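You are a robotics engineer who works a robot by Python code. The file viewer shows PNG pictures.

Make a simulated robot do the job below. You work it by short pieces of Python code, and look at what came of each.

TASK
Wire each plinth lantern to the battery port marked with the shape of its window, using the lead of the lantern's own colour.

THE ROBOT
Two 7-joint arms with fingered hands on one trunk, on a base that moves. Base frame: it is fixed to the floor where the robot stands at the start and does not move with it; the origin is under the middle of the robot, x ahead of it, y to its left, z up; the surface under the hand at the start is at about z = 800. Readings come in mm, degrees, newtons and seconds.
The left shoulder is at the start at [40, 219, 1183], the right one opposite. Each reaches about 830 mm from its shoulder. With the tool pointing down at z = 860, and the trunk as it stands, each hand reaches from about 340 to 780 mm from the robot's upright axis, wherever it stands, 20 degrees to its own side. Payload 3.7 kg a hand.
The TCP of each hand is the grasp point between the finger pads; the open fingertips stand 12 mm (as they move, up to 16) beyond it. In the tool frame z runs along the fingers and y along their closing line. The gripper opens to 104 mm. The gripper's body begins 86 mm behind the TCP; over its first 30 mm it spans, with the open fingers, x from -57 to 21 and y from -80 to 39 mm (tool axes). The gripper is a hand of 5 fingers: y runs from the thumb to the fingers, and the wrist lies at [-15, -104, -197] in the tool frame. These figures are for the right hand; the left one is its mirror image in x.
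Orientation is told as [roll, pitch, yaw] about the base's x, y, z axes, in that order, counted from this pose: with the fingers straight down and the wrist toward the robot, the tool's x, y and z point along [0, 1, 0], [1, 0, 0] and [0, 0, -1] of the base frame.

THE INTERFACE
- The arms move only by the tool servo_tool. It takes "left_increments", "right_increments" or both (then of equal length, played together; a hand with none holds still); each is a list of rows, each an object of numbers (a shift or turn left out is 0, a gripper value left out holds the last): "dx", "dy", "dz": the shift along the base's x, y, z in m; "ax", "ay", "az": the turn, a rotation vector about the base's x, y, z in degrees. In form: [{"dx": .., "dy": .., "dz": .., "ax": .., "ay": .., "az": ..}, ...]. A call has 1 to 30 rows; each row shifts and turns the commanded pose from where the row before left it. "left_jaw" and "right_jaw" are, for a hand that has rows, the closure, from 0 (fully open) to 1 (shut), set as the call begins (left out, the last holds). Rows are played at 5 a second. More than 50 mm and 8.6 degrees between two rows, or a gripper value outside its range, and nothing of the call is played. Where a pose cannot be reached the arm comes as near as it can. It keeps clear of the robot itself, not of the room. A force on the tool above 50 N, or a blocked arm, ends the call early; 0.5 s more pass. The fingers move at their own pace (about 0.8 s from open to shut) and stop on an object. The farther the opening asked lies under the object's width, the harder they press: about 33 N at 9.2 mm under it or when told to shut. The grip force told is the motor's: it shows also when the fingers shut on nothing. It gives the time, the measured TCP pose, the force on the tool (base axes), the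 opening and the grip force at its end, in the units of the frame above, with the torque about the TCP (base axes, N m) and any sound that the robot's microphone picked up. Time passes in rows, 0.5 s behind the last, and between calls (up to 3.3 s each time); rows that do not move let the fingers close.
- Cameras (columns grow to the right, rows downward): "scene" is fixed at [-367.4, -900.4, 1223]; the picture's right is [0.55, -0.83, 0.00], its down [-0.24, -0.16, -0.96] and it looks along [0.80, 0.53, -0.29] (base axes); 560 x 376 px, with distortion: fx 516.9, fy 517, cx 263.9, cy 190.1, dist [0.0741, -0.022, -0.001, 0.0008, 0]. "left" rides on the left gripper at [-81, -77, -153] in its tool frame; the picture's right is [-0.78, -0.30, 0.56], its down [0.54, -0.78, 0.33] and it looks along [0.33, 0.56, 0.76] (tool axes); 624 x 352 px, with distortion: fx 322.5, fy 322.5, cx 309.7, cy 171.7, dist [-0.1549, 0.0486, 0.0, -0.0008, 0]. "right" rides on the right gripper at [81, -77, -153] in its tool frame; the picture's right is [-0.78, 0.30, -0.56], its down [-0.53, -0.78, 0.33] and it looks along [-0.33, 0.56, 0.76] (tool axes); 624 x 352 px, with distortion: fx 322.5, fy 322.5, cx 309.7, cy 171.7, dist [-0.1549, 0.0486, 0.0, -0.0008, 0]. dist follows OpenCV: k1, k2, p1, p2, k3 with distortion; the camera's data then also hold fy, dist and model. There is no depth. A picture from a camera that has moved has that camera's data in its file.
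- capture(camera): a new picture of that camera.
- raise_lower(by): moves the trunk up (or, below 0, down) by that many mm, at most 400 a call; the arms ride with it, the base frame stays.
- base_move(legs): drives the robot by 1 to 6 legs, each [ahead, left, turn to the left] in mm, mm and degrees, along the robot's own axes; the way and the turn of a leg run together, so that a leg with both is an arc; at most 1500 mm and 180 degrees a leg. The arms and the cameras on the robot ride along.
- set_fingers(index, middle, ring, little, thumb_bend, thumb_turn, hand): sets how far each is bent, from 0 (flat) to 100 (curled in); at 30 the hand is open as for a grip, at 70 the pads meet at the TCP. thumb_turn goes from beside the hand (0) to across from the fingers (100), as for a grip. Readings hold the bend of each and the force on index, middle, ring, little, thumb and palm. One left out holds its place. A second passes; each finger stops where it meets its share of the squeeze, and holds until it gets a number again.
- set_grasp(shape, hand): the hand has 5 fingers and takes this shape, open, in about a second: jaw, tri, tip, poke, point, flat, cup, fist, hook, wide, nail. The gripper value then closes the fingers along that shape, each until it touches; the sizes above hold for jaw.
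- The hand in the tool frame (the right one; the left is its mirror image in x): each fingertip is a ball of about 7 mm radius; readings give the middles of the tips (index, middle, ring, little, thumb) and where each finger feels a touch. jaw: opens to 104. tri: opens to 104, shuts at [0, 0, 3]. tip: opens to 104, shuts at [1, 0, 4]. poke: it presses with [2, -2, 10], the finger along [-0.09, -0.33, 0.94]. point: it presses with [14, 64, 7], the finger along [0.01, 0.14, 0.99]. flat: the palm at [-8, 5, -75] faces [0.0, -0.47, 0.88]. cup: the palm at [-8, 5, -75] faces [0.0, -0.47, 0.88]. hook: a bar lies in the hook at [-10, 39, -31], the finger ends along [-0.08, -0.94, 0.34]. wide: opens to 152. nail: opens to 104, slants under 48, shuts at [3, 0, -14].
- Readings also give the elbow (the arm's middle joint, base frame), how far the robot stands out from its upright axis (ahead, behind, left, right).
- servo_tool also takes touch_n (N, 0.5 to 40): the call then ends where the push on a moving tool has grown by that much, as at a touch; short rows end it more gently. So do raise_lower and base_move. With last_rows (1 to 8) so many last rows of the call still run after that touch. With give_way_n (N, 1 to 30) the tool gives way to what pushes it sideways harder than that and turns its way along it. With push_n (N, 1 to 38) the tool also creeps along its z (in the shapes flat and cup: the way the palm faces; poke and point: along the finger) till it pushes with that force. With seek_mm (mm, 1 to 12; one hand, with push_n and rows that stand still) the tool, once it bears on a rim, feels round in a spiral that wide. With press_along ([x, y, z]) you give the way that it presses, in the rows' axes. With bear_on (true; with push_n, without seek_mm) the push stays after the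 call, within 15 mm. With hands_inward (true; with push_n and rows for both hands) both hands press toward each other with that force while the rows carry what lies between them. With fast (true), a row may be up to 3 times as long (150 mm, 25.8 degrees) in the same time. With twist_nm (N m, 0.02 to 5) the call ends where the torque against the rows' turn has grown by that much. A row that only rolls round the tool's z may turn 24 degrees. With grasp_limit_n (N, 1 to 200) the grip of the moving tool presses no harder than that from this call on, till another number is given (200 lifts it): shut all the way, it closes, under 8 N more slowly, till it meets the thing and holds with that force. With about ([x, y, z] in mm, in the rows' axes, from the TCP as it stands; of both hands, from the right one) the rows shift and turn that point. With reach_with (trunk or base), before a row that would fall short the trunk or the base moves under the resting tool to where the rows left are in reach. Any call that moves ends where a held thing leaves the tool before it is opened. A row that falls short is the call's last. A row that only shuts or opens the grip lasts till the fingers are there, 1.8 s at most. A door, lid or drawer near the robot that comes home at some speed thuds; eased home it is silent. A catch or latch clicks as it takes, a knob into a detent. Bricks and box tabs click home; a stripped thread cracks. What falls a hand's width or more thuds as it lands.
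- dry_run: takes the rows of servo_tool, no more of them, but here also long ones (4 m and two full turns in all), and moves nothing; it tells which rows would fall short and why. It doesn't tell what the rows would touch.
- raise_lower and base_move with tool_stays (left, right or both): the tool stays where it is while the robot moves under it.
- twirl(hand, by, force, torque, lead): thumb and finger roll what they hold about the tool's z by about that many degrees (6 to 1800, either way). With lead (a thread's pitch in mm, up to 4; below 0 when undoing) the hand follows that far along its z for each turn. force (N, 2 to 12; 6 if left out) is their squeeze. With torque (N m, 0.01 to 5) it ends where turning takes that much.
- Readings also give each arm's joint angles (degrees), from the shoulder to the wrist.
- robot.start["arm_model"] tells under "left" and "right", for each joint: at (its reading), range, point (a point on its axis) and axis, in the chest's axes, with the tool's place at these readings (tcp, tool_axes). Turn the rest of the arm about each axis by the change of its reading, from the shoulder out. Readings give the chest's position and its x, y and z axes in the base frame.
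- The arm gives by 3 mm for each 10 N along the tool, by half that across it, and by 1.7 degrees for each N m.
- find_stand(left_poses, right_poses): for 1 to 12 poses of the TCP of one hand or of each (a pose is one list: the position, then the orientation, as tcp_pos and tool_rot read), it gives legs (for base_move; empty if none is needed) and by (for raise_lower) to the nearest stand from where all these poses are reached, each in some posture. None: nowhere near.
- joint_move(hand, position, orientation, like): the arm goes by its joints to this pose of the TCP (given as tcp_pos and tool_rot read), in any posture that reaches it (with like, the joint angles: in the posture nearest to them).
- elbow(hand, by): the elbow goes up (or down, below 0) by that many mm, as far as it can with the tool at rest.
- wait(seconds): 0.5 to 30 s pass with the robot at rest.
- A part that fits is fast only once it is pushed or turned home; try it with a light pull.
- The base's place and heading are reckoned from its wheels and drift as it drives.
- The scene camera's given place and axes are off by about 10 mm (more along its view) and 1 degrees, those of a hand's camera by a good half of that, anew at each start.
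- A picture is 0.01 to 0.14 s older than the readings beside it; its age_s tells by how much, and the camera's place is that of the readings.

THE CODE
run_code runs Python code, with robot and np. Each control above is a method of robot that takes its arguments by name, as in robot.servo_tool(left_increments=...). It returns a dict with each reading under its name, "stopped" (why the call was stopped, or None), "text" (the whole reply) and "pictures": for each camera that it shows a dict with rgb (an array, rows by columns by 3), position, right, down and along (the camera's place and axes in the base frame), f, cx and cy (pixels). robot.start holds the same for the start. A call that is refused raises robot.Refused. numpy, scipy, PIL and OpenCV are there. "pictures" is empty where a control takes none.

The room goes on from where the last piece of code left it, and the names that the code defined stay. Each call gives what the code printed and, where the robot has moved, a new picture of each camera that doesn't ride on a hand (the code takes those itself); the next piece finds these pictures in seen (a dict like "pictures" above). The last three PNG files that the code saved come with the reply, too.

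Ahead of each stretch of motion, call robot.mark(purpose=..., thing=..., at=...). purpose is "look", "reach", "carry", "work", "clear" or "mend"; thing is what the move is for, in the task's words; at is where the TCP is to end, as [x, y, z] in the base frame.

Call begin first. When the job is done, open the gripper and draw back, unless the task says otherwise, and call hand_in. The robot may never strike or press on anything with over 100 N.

Request:
begin()

```text
The code runs in /workdir/runs/start0.
time: 0.0
left_tcp_pos: [594.7, 79.4, 1127.7]
left_tool_rot: [0.0, 0.0, 0.1]
left_wrist_force: [-0.6, 0.4, 0.6]
left_moment: [-0.03, -0.01, 0.01]
left_opening: 103.6
left_grasp_force: 0.1
left_shape: jaw
left_bend: [30.0, 30.0, 30.0, 30.0, 30.0, 97.0]
left_finger forces: [0.0, 0.0, 0.0, 0.0, 0.0, 0.0]
left_fingertips: [[-5.7, 58.1, 2.2], [10.7, 58.9, 3.9], [27.8, 60.4, -0.3], [42.3, 57.5, -18.7], [-0.1, -59.1, 2.4]]
left_joint angles: [82.5, 15.5, -49.1, 82.0, 42.9, -103.2, 44.7]
left_elbow: [347.7, 289.7, 1155.5]
right_tcp_pos: [344.5, -348.9, 1147.7]
right_tool_rot: [0.0, 0.2, -0.1]
right_wrist_force: [0.3, 0.2, 0.4]
right_moment: [-0.02, 0.02, 0.0]
right_opening: 103.6
right_grasp_force: 0.1
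right_shape: jaw
right_bend: [30.0, 30.0, 30.0, 30.0, 30.0, 97.0]
right_finger forces: [0.0, 0.1, 0.0, 0.0, 0.0, 0.0]
right_fingertips: [[6.1, 57.8, 3.9], [-11.0, 59.4, 4.4], [-27.6, 59.4, 0.2], [-41.9, 56.6, -19.3], [0.2, -58.6, 2.3]]
right_joint angles: [42.7, 90.1, -3.1, 130.2, 91.7, -91.8, 40.2]
right_elbow: [55.6, -537.1, 1195.9]
trunk travel left (down, up): [-420.0, 51.0]
robot x, y, heading: [2.0, -0.1, -0.1]
stands out: [671.0, 330.0, 365.0, 604.0]
chest position: [1.1, -0.9, 1182.3]
chest axes: [[1.0, 0.0, -0.0019], [0.0, 1.0, 0.0015], [0.0019, -0.0015, 1.0]]
at 0 s; pictures: scene
```

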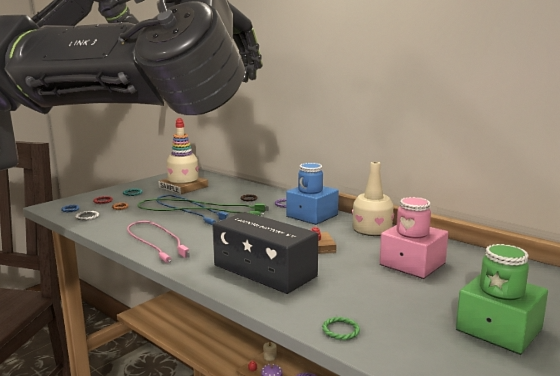

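```python
from PIL import Image
import cv2, os
print(robot.start.keys())
print(robot.start['arm_model'])
def save(p,name,scale=2):
    im=Image.fromarray(p['rgb']); im=im.resize((im.width*scale,im.height*scale),Image.LANCZOS); im.save(name)
P={}
for c in ['scene','left','right']:
    r=robot.capture(camera=c)
    p=r['pictures'][c]; P[c]=p
    print(c,{k:v for k,v in p.items() if k!='rgb'})
    save(p,c+'.png',3 if c=='scene' else 2)
```

```text
dict_keys(['stopped', 'text', 'time', 'left_tcp_pos', 'left_tool_rot', 'left_wrist_force', 'left_moment', 'left_opening', 'left_grasp_force', 'left_shape', 'left_bend', 'left_finger forces', 'left_fingertips', 'left_joint angles', 'left_elbow', 'right_tcp_pos', 'right_tool_rot', 'right_wrist_force', 'right_moment', 'right_opening', 'right_grasp_force', 'right_shape', 'right_bend', 'right_finger forces', 'right_fingertips', 'right_joint angles', 'right_elbow', 'trunk travel left (down, up)', 'robot x, y, heading', 'stands out', 'chest position', 'chest axes', 'pictures', 'arm_model'])
{'left': {'at': [82.49, 15.53, -49.1, 82.01, 42.86, -103.18, 44.71], 'range': [[-66.0, 170.0], [-23.0, 147.0], [-147.0, 147.0], [2.0, 144.0], [-164.0, 164.0], [-115.0, 115.0], [-172.0, 172.0]], 'point': [[37.8, 152.4, 0.4], [37.8, 220.9, 0.3], [128.7, 246.4, -11.5], [346.6, 291.3, -26.7], [403.6, 234.6, 25.4], [486.2, 98.6, 145.1], [519.4, 98.5, 101.2]], 'axis': [[0.0, -1.0, 0.0015], [0.1288, 0.0015, 0.9917], [-0.9555, -0.2676, 0.1245], [0.0765, -0.632, -0.7712], [-0.415, 0.6831, -0.6009], [-0.5606, -0.7122, -0.4225], [-0.6031, 0.0015, 0.7977]], 'slides': [False, False, False, False, False, False, False], 'tcp': [591.0, 83.2, -52.0], 'tool_axes': [[-0.0009, 1.0, -0.0026], [1.0, 0.0009, 0.0016], [0.0016, -0.0026, -1.0]]}, 'right': {'at': [42.67, 90.14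, -3.13, 130.17, 91.69, -91.84, 40.17], 'range': [[-66.0, 170.0], [-23.0, 147.0], [-147.0, 147.0], [2.0, 144.0], [-164.0, 164.0], [-115.0, 115.0], [-172.0, 172.0]], 'point': [[37.8, -148.8, 0.9], [37.8, -217.3, 1.0], [37.6, -312.5, 1.3], [52.7, -534.5, 14.8], [117.8, -489.3, 68.6], [235.2, -360.7, 165.2], [268.4, -360.8, 121.4]], 'axis': [[0.0, -1.0, 0.0015], [-0.734, -0.001, -0.6791], [-0.0017, -1.0, 0.0033], [-0.638, 0.0036, 0.77], [0.5895, 0.6457, 0.4854], [0.5141, -0.7634, 0.3912], [0.6039, -0.0018, -0.7971]], 'slides': [False, False, False, False, False, False, False], 'tcp': [340.1, -346.2, -31.8], 'tool_axes': [[0.0001, 1.0, -0.0021], [1.0, -0.0001, 0.0026], [0.0026, -0.0021, -1.0]]}}
scene {'position': array([-367.4, -900.4, 1223. ]), 'right': array([ 0.5525, -0.8335,  0.    ]), 'down': array([-0.2382, -0.1579, -0.9583]), 'along': array([ 0.7987,  0.5295, -0.2857]), 'f': 516.9, 'cx': 263.9, 'cy': 190.1, 'fy': 517.0, 'dist': array([ 0.0741, -0.022 , -0.001 ,  0.0008,  0.    ]), 'model': 'radial', 'age_s': 0.049}
left {'position': array([ 5.2030e+02, -2.0000e-01,  1.2793e+03]), 'right': array([-0.2957, -0.7751, -0.5583]), 'down': array([-0.7779,  0.5346, -0.3302]), 'along': array([ 0.5545,  0.3367, -0.7611]), 'f': 322.5, 'cx': 309.7, 'cy': 171.7, 'fy': 322.5, 'dist': array([-0.1549,  0.0486,  0.    , -0.0008,  0.    ]), 'model': 'radial', 'age_s': 0.041}
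right {'position': array([ 266.4, -269.4, 1300.6]), 'right': array([ 0.2957, -0.777 ,  0.5557]), 'down': array([-0.7774, -0.5338, -0.3326]), 'along': array([ 0.5552, -0.3337, -0.7619]), 'f': 322.5, 'cx': 309.7, 'cy': 171.7, 'fy': 322.5, 'dist': array([-0.1549,  0.0486,  0.    , -0.0008,  0.    ]), 'model': 'radial', 'age_s': 0.044}
at 0 s; pictures: scene.png, left.png, right.png
```

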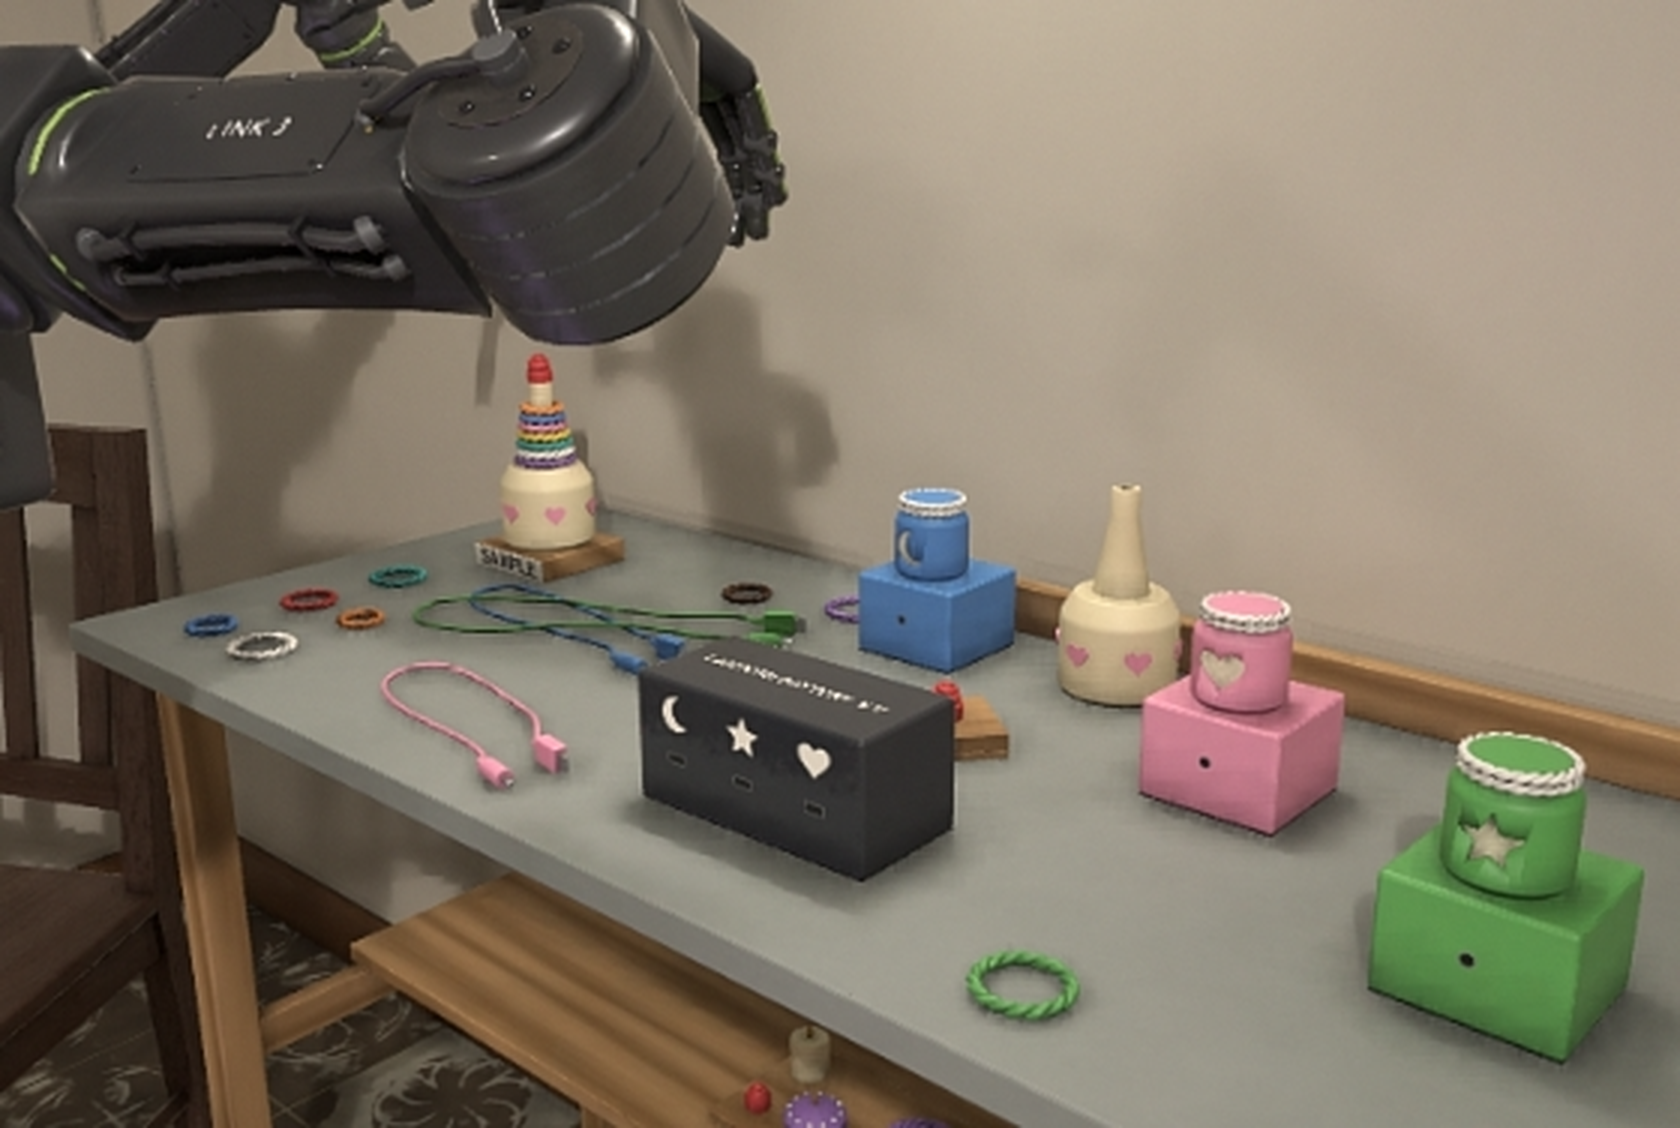

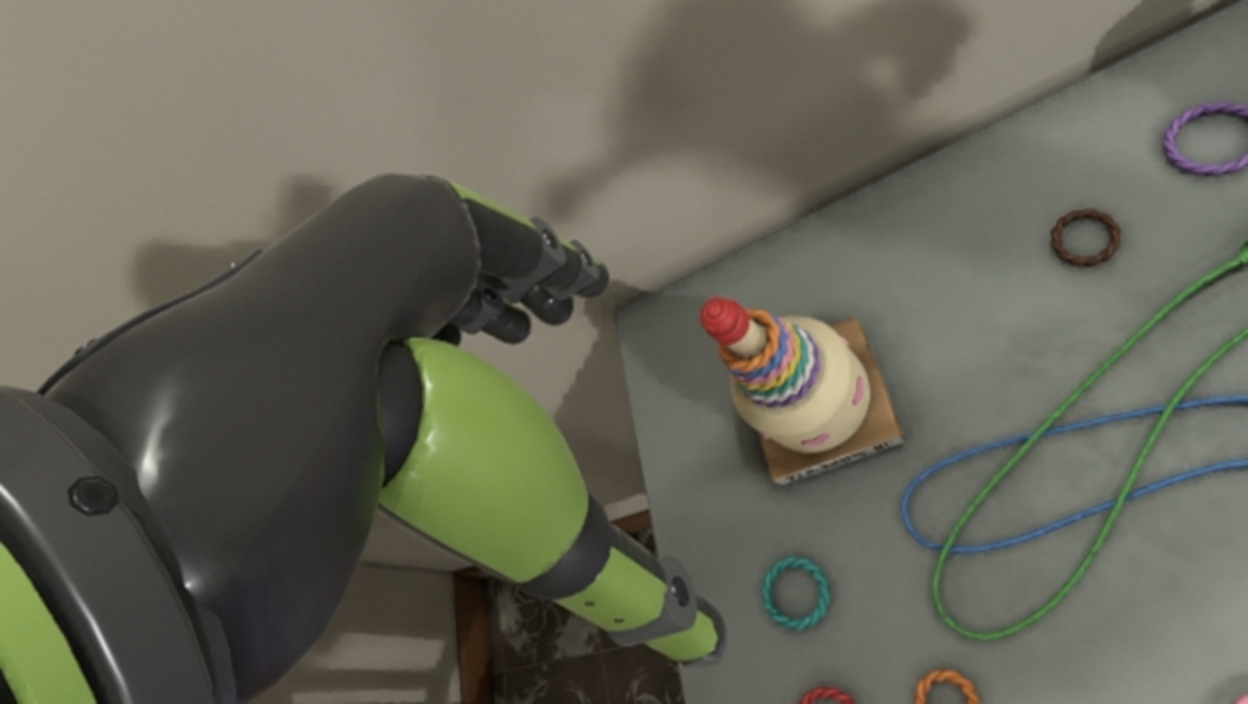

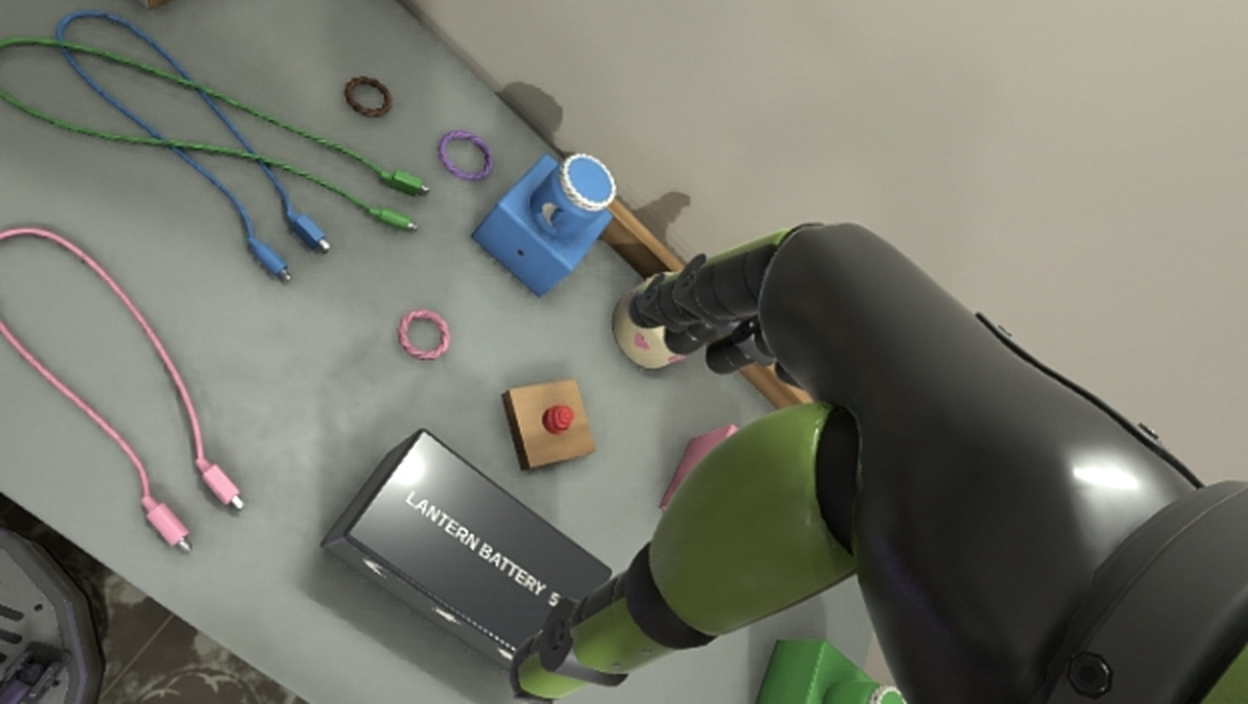

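```python
def crop(p,box,name,scale=8):
    im=Image.fromarray(p['rgb']).crop(box); im=im.resize((im.width*scale,im.height*scale),Image.BICUBIC); im.save(name)
def ray(p,u,v):
    K=np.array([[p['f'],0,p['cx']],[0,p['fy'],p['cy']],[0,0,1]])
    xy=cv2.undistortPointsIter(np.array([[[u,v]]],float),K,np.array(p['dist'],float),None,None,(cv2.TERM_CRITERIA_COUNT|cv2.TERM_CRITERIA_EPS,100,1e-9))[0,0]
    d=xy[0]*p['right']+xy[1]*p['down']+p['along']
    return np.array(p['position'],float),d/np.linalg.norm(d)
def onz(p,u,v,z):
    o,d=ray(p,u,v); return o+d*(z-o[2])/d[2]
def proj(p,X):
    X=np.atleast_2d(np.array(X,float))-p['position']
    c=np.stack([X@p['right'],X@p['down'],X@p['along']],1)
    K=np.array([[p['f'],0,p['cx']],[0,p['fy'],p['cy']],[0,0,1]])
    return cv2.projectPoints(c,np.zeros(3),np.zeros(3),K,np.array(p['dist'],float))[0][:,0]
def tri(obs):
    A=np.zeros((3,3));b=np.zeros(3);R=[]
    for p,u,v in obs:
        o,d=ray(p,u,v);M=np.eye(3)-np.outer(d,d);A+=M;b+=M@o;R.append((o,M))
    X=np.linalg.solve(A,b)
    return X,[round(float(np.linalg.norm(M@(X-o))),1) for o,M in R]
crop(P['scene'],(110,180,330,300),'a.png',7)
crop(P['right'],(50,60,250,290),'b.png',6)
crop(P['scene'],(270,140,560,370),'c.png',5)
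```

```text
at 0 s; pictures: a.png, b.png, c.png
```

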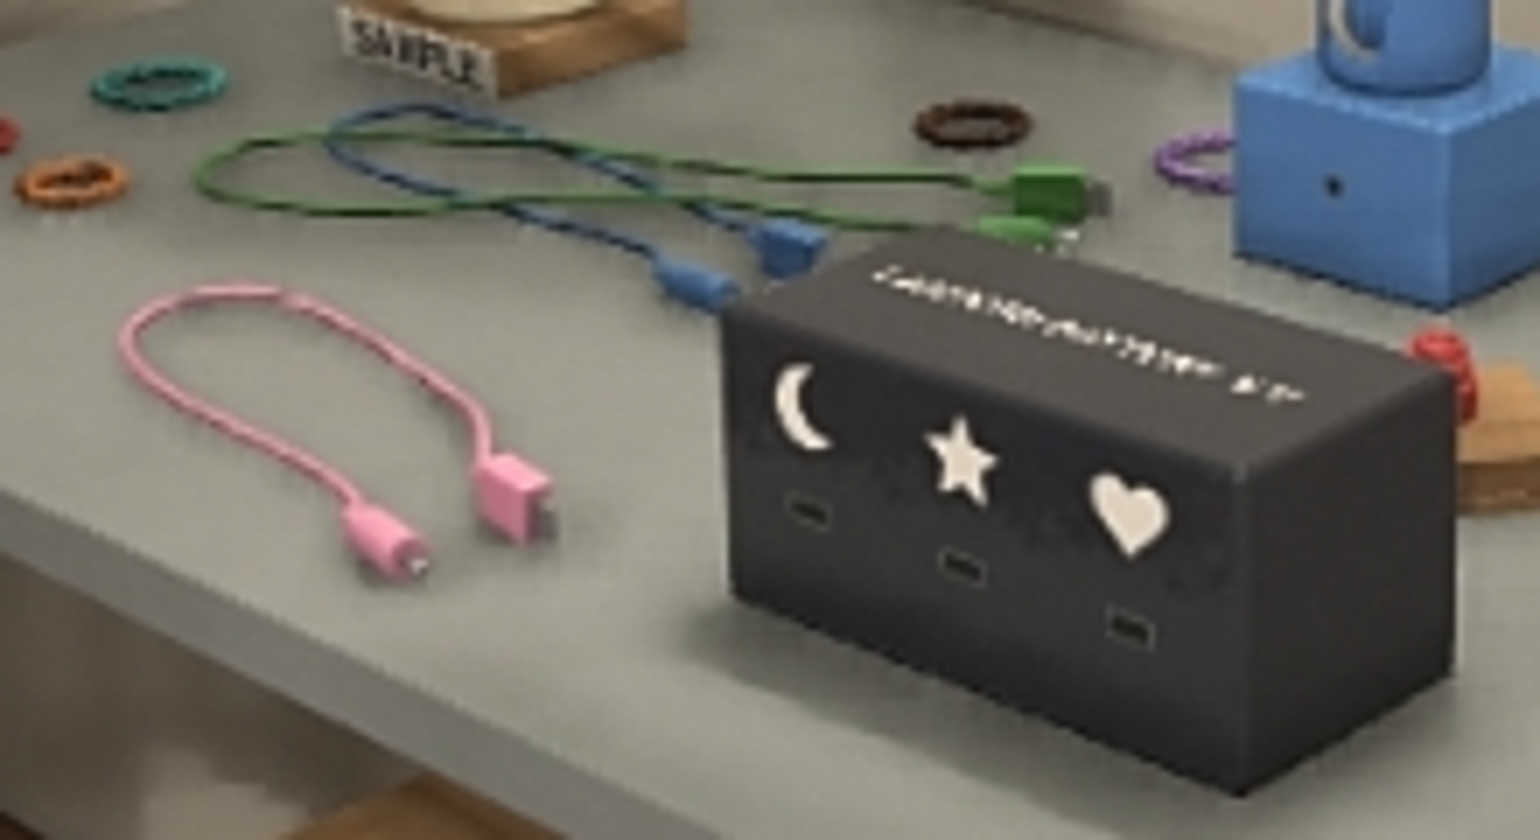

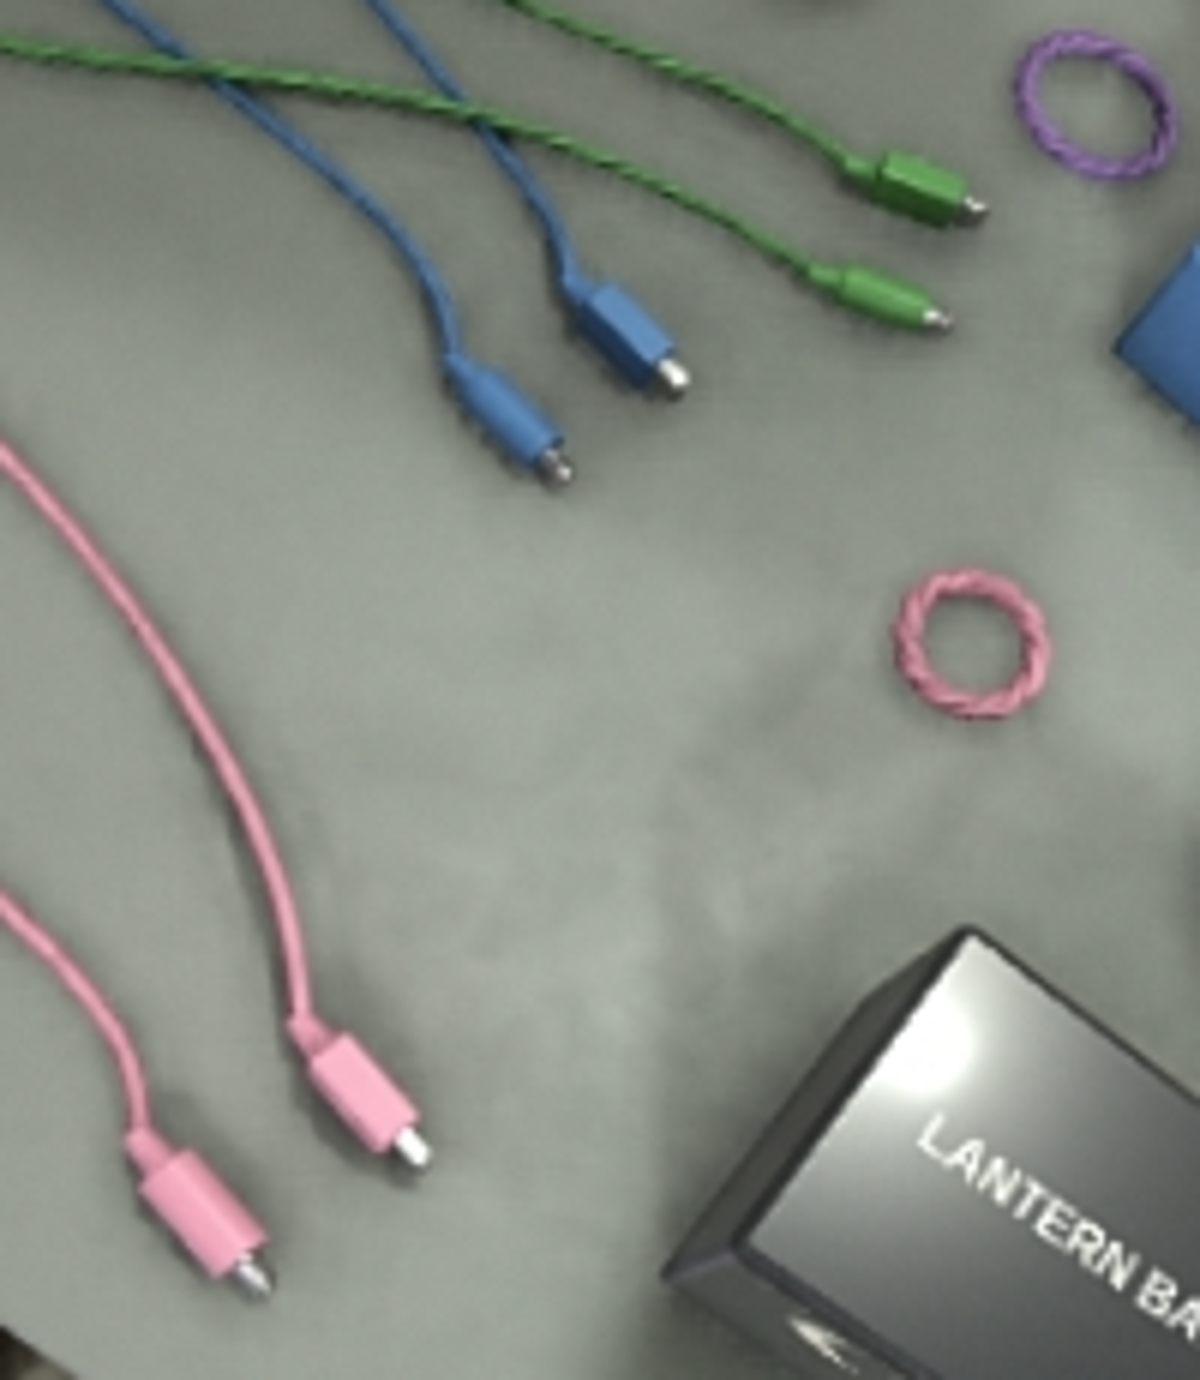

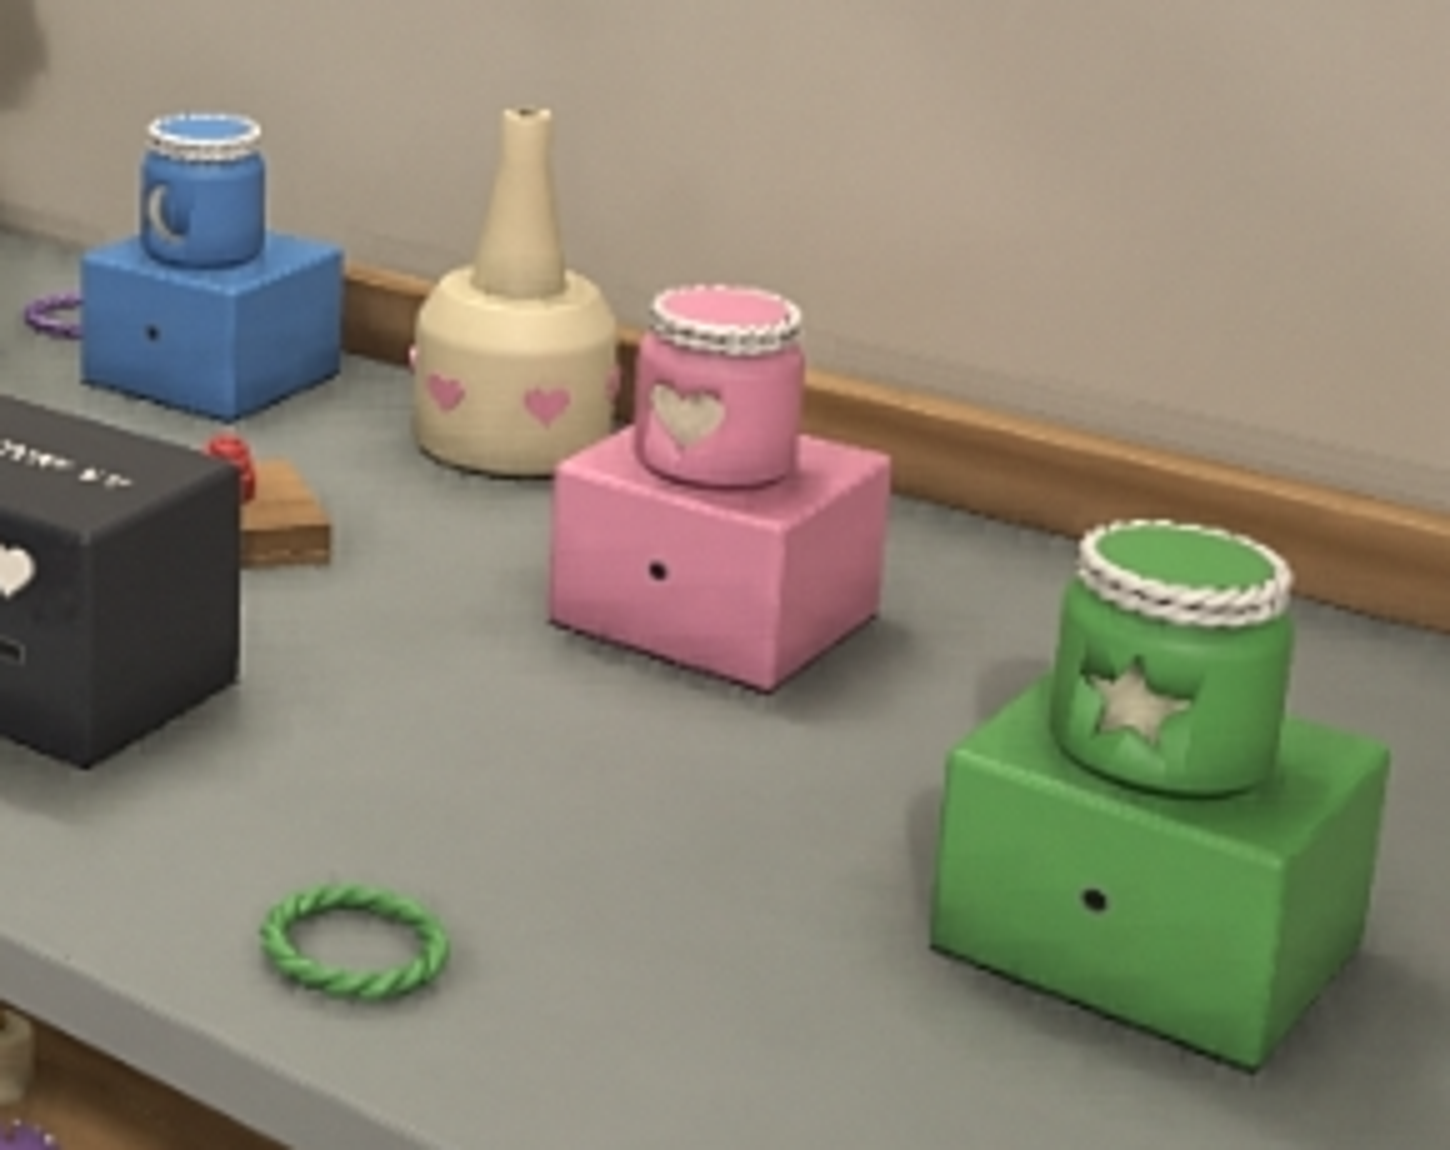

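```python
S,R,L=P['scene'],P['right'],P['left']
def a_(x,y): return (S,110+x/7-0.5,180+y/7-0.5)
def b_(x,y): return (R,50+x/6-0.5,60+y/6-0.5)
def c_(x,y): return (S,270+x/5-0.5,140+y/5-0.5)
def s3(x,y): return (S,x/3-0.5,y/3-0.5)
def r2(x,y): return (R,x/2-0.5,y/2-0.5)
def l2(x,y): return (L,x/2-0.5,y/2-0.5)
np.set_printoptions(precision=1,suppress=True)
for n,o in {
 'bat FL top':[a_(722,310),b_(742,1245)],
 'bat FL bot':[a_(730,597),b_(665,1275)],
 'bat BL top':[a_(945,228),b_(970,930)],
 'bat BR top':[a_(1455,375),r2(610,570)],
 'pink barrel tip':[a_(422,568),b_(265,1290)],
 'pink usb tip':[a_(548,522),b_(420,1165)],
 'pink barrel tail':[a_(350,505),b_(138,1140)],
 'pink usb tail':[a_(485,460),b_(302,1025)],
 'green usb tip':[a_(1110,200),b_(985,215)],
 'blue hole':[c_(153,332),r2(521,253)],
 'blue FL bot':[c_(82,382),r2(472,237)],
 'blue FR bot':[c_(232,420),r2(540,297)],
 'brown ring':[a_(973,125),r2(368,96),l2(1085,238)],
 'purple ring':[r2(466,155),l2(1213,139)],
 'red knob':[s3(947,685),r2(563,417)],
 }.items():
    print(n,*tri(o))
for n,o in {'batFRbot':a_(1240,797),'batBRbot':a_(1455,672),'batFLbot':a_(730,597),'pinkFL':c_(550,622),'pinkFR':c_(770,692),'pinkBR':c_(880,615),'grFL':c_(931,947),'grFR':c_(1255,1072),'grBR':c_(1370,940),'blFL':c_(82,382),'blFR':c_(232,420),'blBR':c_(342,372),'gring':c_(355,945),'tabFL':s3(72,626),'tabF':s3(1105,1125),'tabBL':s3(600,497),'bottle':c_(517,440)}.items():
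    print(n,onz(*o,800))
```

```text
bat FL top [ 333.2 -325.   889.7] [2.7, 2.7]
bat FL bot [ 333.3 -324.3  806.5] [2.3, 2.3]
bat BL top [ 415.3 -337.2  891.1] [1.3, 1.3]
bat BR top [ 393.8 -507.2  889.3] [1.5, 1.5]
pink barrel tip [ 292.2 -250.3  811.9] [2.1, 2.1]
pink usb tip [ 329.  -263.8  815.4] [2.6, 2.6]
pink barrel tail [ 306.4 -211.3  816. ] [3.1, 3.1]
pink usb tail [ 343.2 -226.9  820.4] [2.0, 2.0]
green usb tip [ 632.8 -250.7  822.4] [1.1, 1.1]
blue hole [ 616.6 -347.1  849.2] [0.6, 0.6]
blue FL bot [ 624.9 -305.6  815. ] [0.5, 0.5]
blue FR bot [ 614.2 -389.3  815.1] [1.6, 1.6]
brown ring [ 701.7 -149.5  811.8] [6.0, 7.7, 7.5]
purple ring [ 726.1 -260.9  793.4] [3.9, 3.9]
red knob [ 502.9 -444.2  850.4] [3.2, 3.2]
batFRbot [ 320.8 -490.8  800. ]
batBRbot [ 411.1 -502.3  800. ]
batFLbot [ 341.9 -314.3  800. ]
pinkFL [ 522.7 -577.9  800. ]
pinkFR [ 510.2 -665.9  800. ]
pinkBR [ 600.2 -680.3  800. ]
grFL [ 367.7 -757.   800. ]
grFR [ 353.  -845.3  800. ]
grBR [ 446.1 -862.4  800. ]
blFL [ 660.3 -283.8  800. ]
blFR [ 653.5 -370.3  800. ]
blBR [ 744.4 -383.3  800. ]
gring [ 271.5 -615.   800. ]
tabFL [344.7 301.9 800. ]
tabF [ 191.6 -691.5  800. ]
tabBL [941.8 231.2 800. ]
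bottle [ 702.7 -491.4  800. ]
at 0 s; pictures: none, as the robot has not moved
```

```python
def ortho(p,z=802,x0=150,x1=900,y0=-950,y1=350,s=1.2):
    xs=np.arange(x1,x0,-1/s); ys=np.arange(y1,y0,-1/s)
    X,Y=np.meshgrid(xs,ys,indexing='ij')
    W=np.stack([X,Y,np.full_like(X,z)],-1)-p['position']
    a=W@p['right'];b=W@p['down'];c=W@p['along']
    x=a/c;y=b/c;r2_=x*x+y*y;k1,k2,p1,p2,k3=p['dist']
    f=1+k1*r2_+k2*r2_**2
    u=p['f']*(x*f+2*p1*x*y+p2*(r2_+2*x*x))+p['cx'];v=p['fy']*(y*f+p1*(r2_+2*y*y)+2*p2*x*y)+p['cy']
    u[(c<1)|(r2_>2.5)]=-10
    im=cv2.remap(p['rgb'],u.astype(np.float32),v.astype(np.float32),cv2.INTER_CUBIC)
    return im
def grid(im,x0=150,x1=900,y0=-950,y1=350,s=1.2,step=100):
    im=im.copy()
    for x in range(int(np.ceil(x0/step)*step),int(x1),step):
        r=int(round((x1-x)*s));cv2.line(im,(0,r),(im.shape[1],r),(255,255,0),1);cv2.putText(im,str(x),(2,r-2),0,0.45,(255,255,0),1)
    for y in range(int(np.ceil(y0/step)*step),int(y1),step):
        c=int(round((y1-y)*s));cv2.line(im,(c,0),(c,im.shape[0]),(255,255,0),1);cv2.putText(im,str(y),(c+2,12),0,0.45,(255,255,0),1)
    return im
for n,p in P.items(): Image.fromarray(grid(ortho(p))).save('o_'+n+'.png')
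def onplane(p,u,v,P0,n):
    o,d=ray(p,u,v); return o+d*((np.array(P0)-o)@n)/(d@n)
def face(A,B,pts):
    A=onz(*A,800);B=onz(*B,800);t=(B-A)/np.linalg.norm(B-A);n=np.cross([0,0,1],t)
    print('face',A,B,np.linalg.norm(B-A),np.degrees(np.arctan2(n[1],n[0])))
    for k,o in pts.items():
        X=onplane(*o,A,n);print(' ',k,X,round((X-A)@t,1))
face(a_(730,597),a_(1240,797),{'moon':a_(810,511),'star':a_(962,566),'heart':a_(1130,629),'topR':a_(1243,475),'topL':a_(722,310),'p1':a_(1108,608),'p2':a_(1153,650)})
face(c_(550,622),c_(770,692),{'hole':c_(658,571),'top':c_(783,527)})
face(c_(931,947),c_(1255,1072),{'hole':c_(1094,900),'top':c_(1282,862)})
face(c_(82,382),c_(232,420),{'hole':c_(153,332),'top':c_(235,292)})
```

```text
face [ 341.9 -314.3  800. ] [ 320.8 -490.8  800. ] 177.8101915251377 -6.809416598111825
  moon [ 338.2 -345.8  834.5] 31.7
  star [ 331.7 -400.2  834.5] 86.5
  heart [ 325. -456.  834.] 142.8
  topR [ 320.9 -490.5  884.7] 177.5
  topL [ 341.9 -314.4  884. ] 0.1
  p1 [ 325.8 -448.9  837.5] 135.6
  p2 [ 324.1 -463.3  830.6] 150.1
face [ 522.7 -577.9  800. ] [ 510.2 -665.9  800. ] 88.91003796311536 -8.144021173581574
  hole [ 516.7 -619.9  833.8] 42.4
  top [ 510.3 -665.1  864.2] 88.1
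face [ 367.7 -757.   800. ] [ 353.  -845.3  800. ] 89.43791745203909 -9.42921782693582
  hole [ 360.6 -799.7  833.7] 43.3
  top [ 353.2 -844.3  863.9] 88.5
face [ 660.3 -283.8  800. ] [ 653.5 -370.3  800. ] 86.76864715841671 -4.507591680037776
  hole [ 657.1 -324.8  834.3] 41.2
  top [ 653.6 -369.8  863. ] 86.3
at 0 s; pictures: o_scene.png, o_left.png, o_right.png
```

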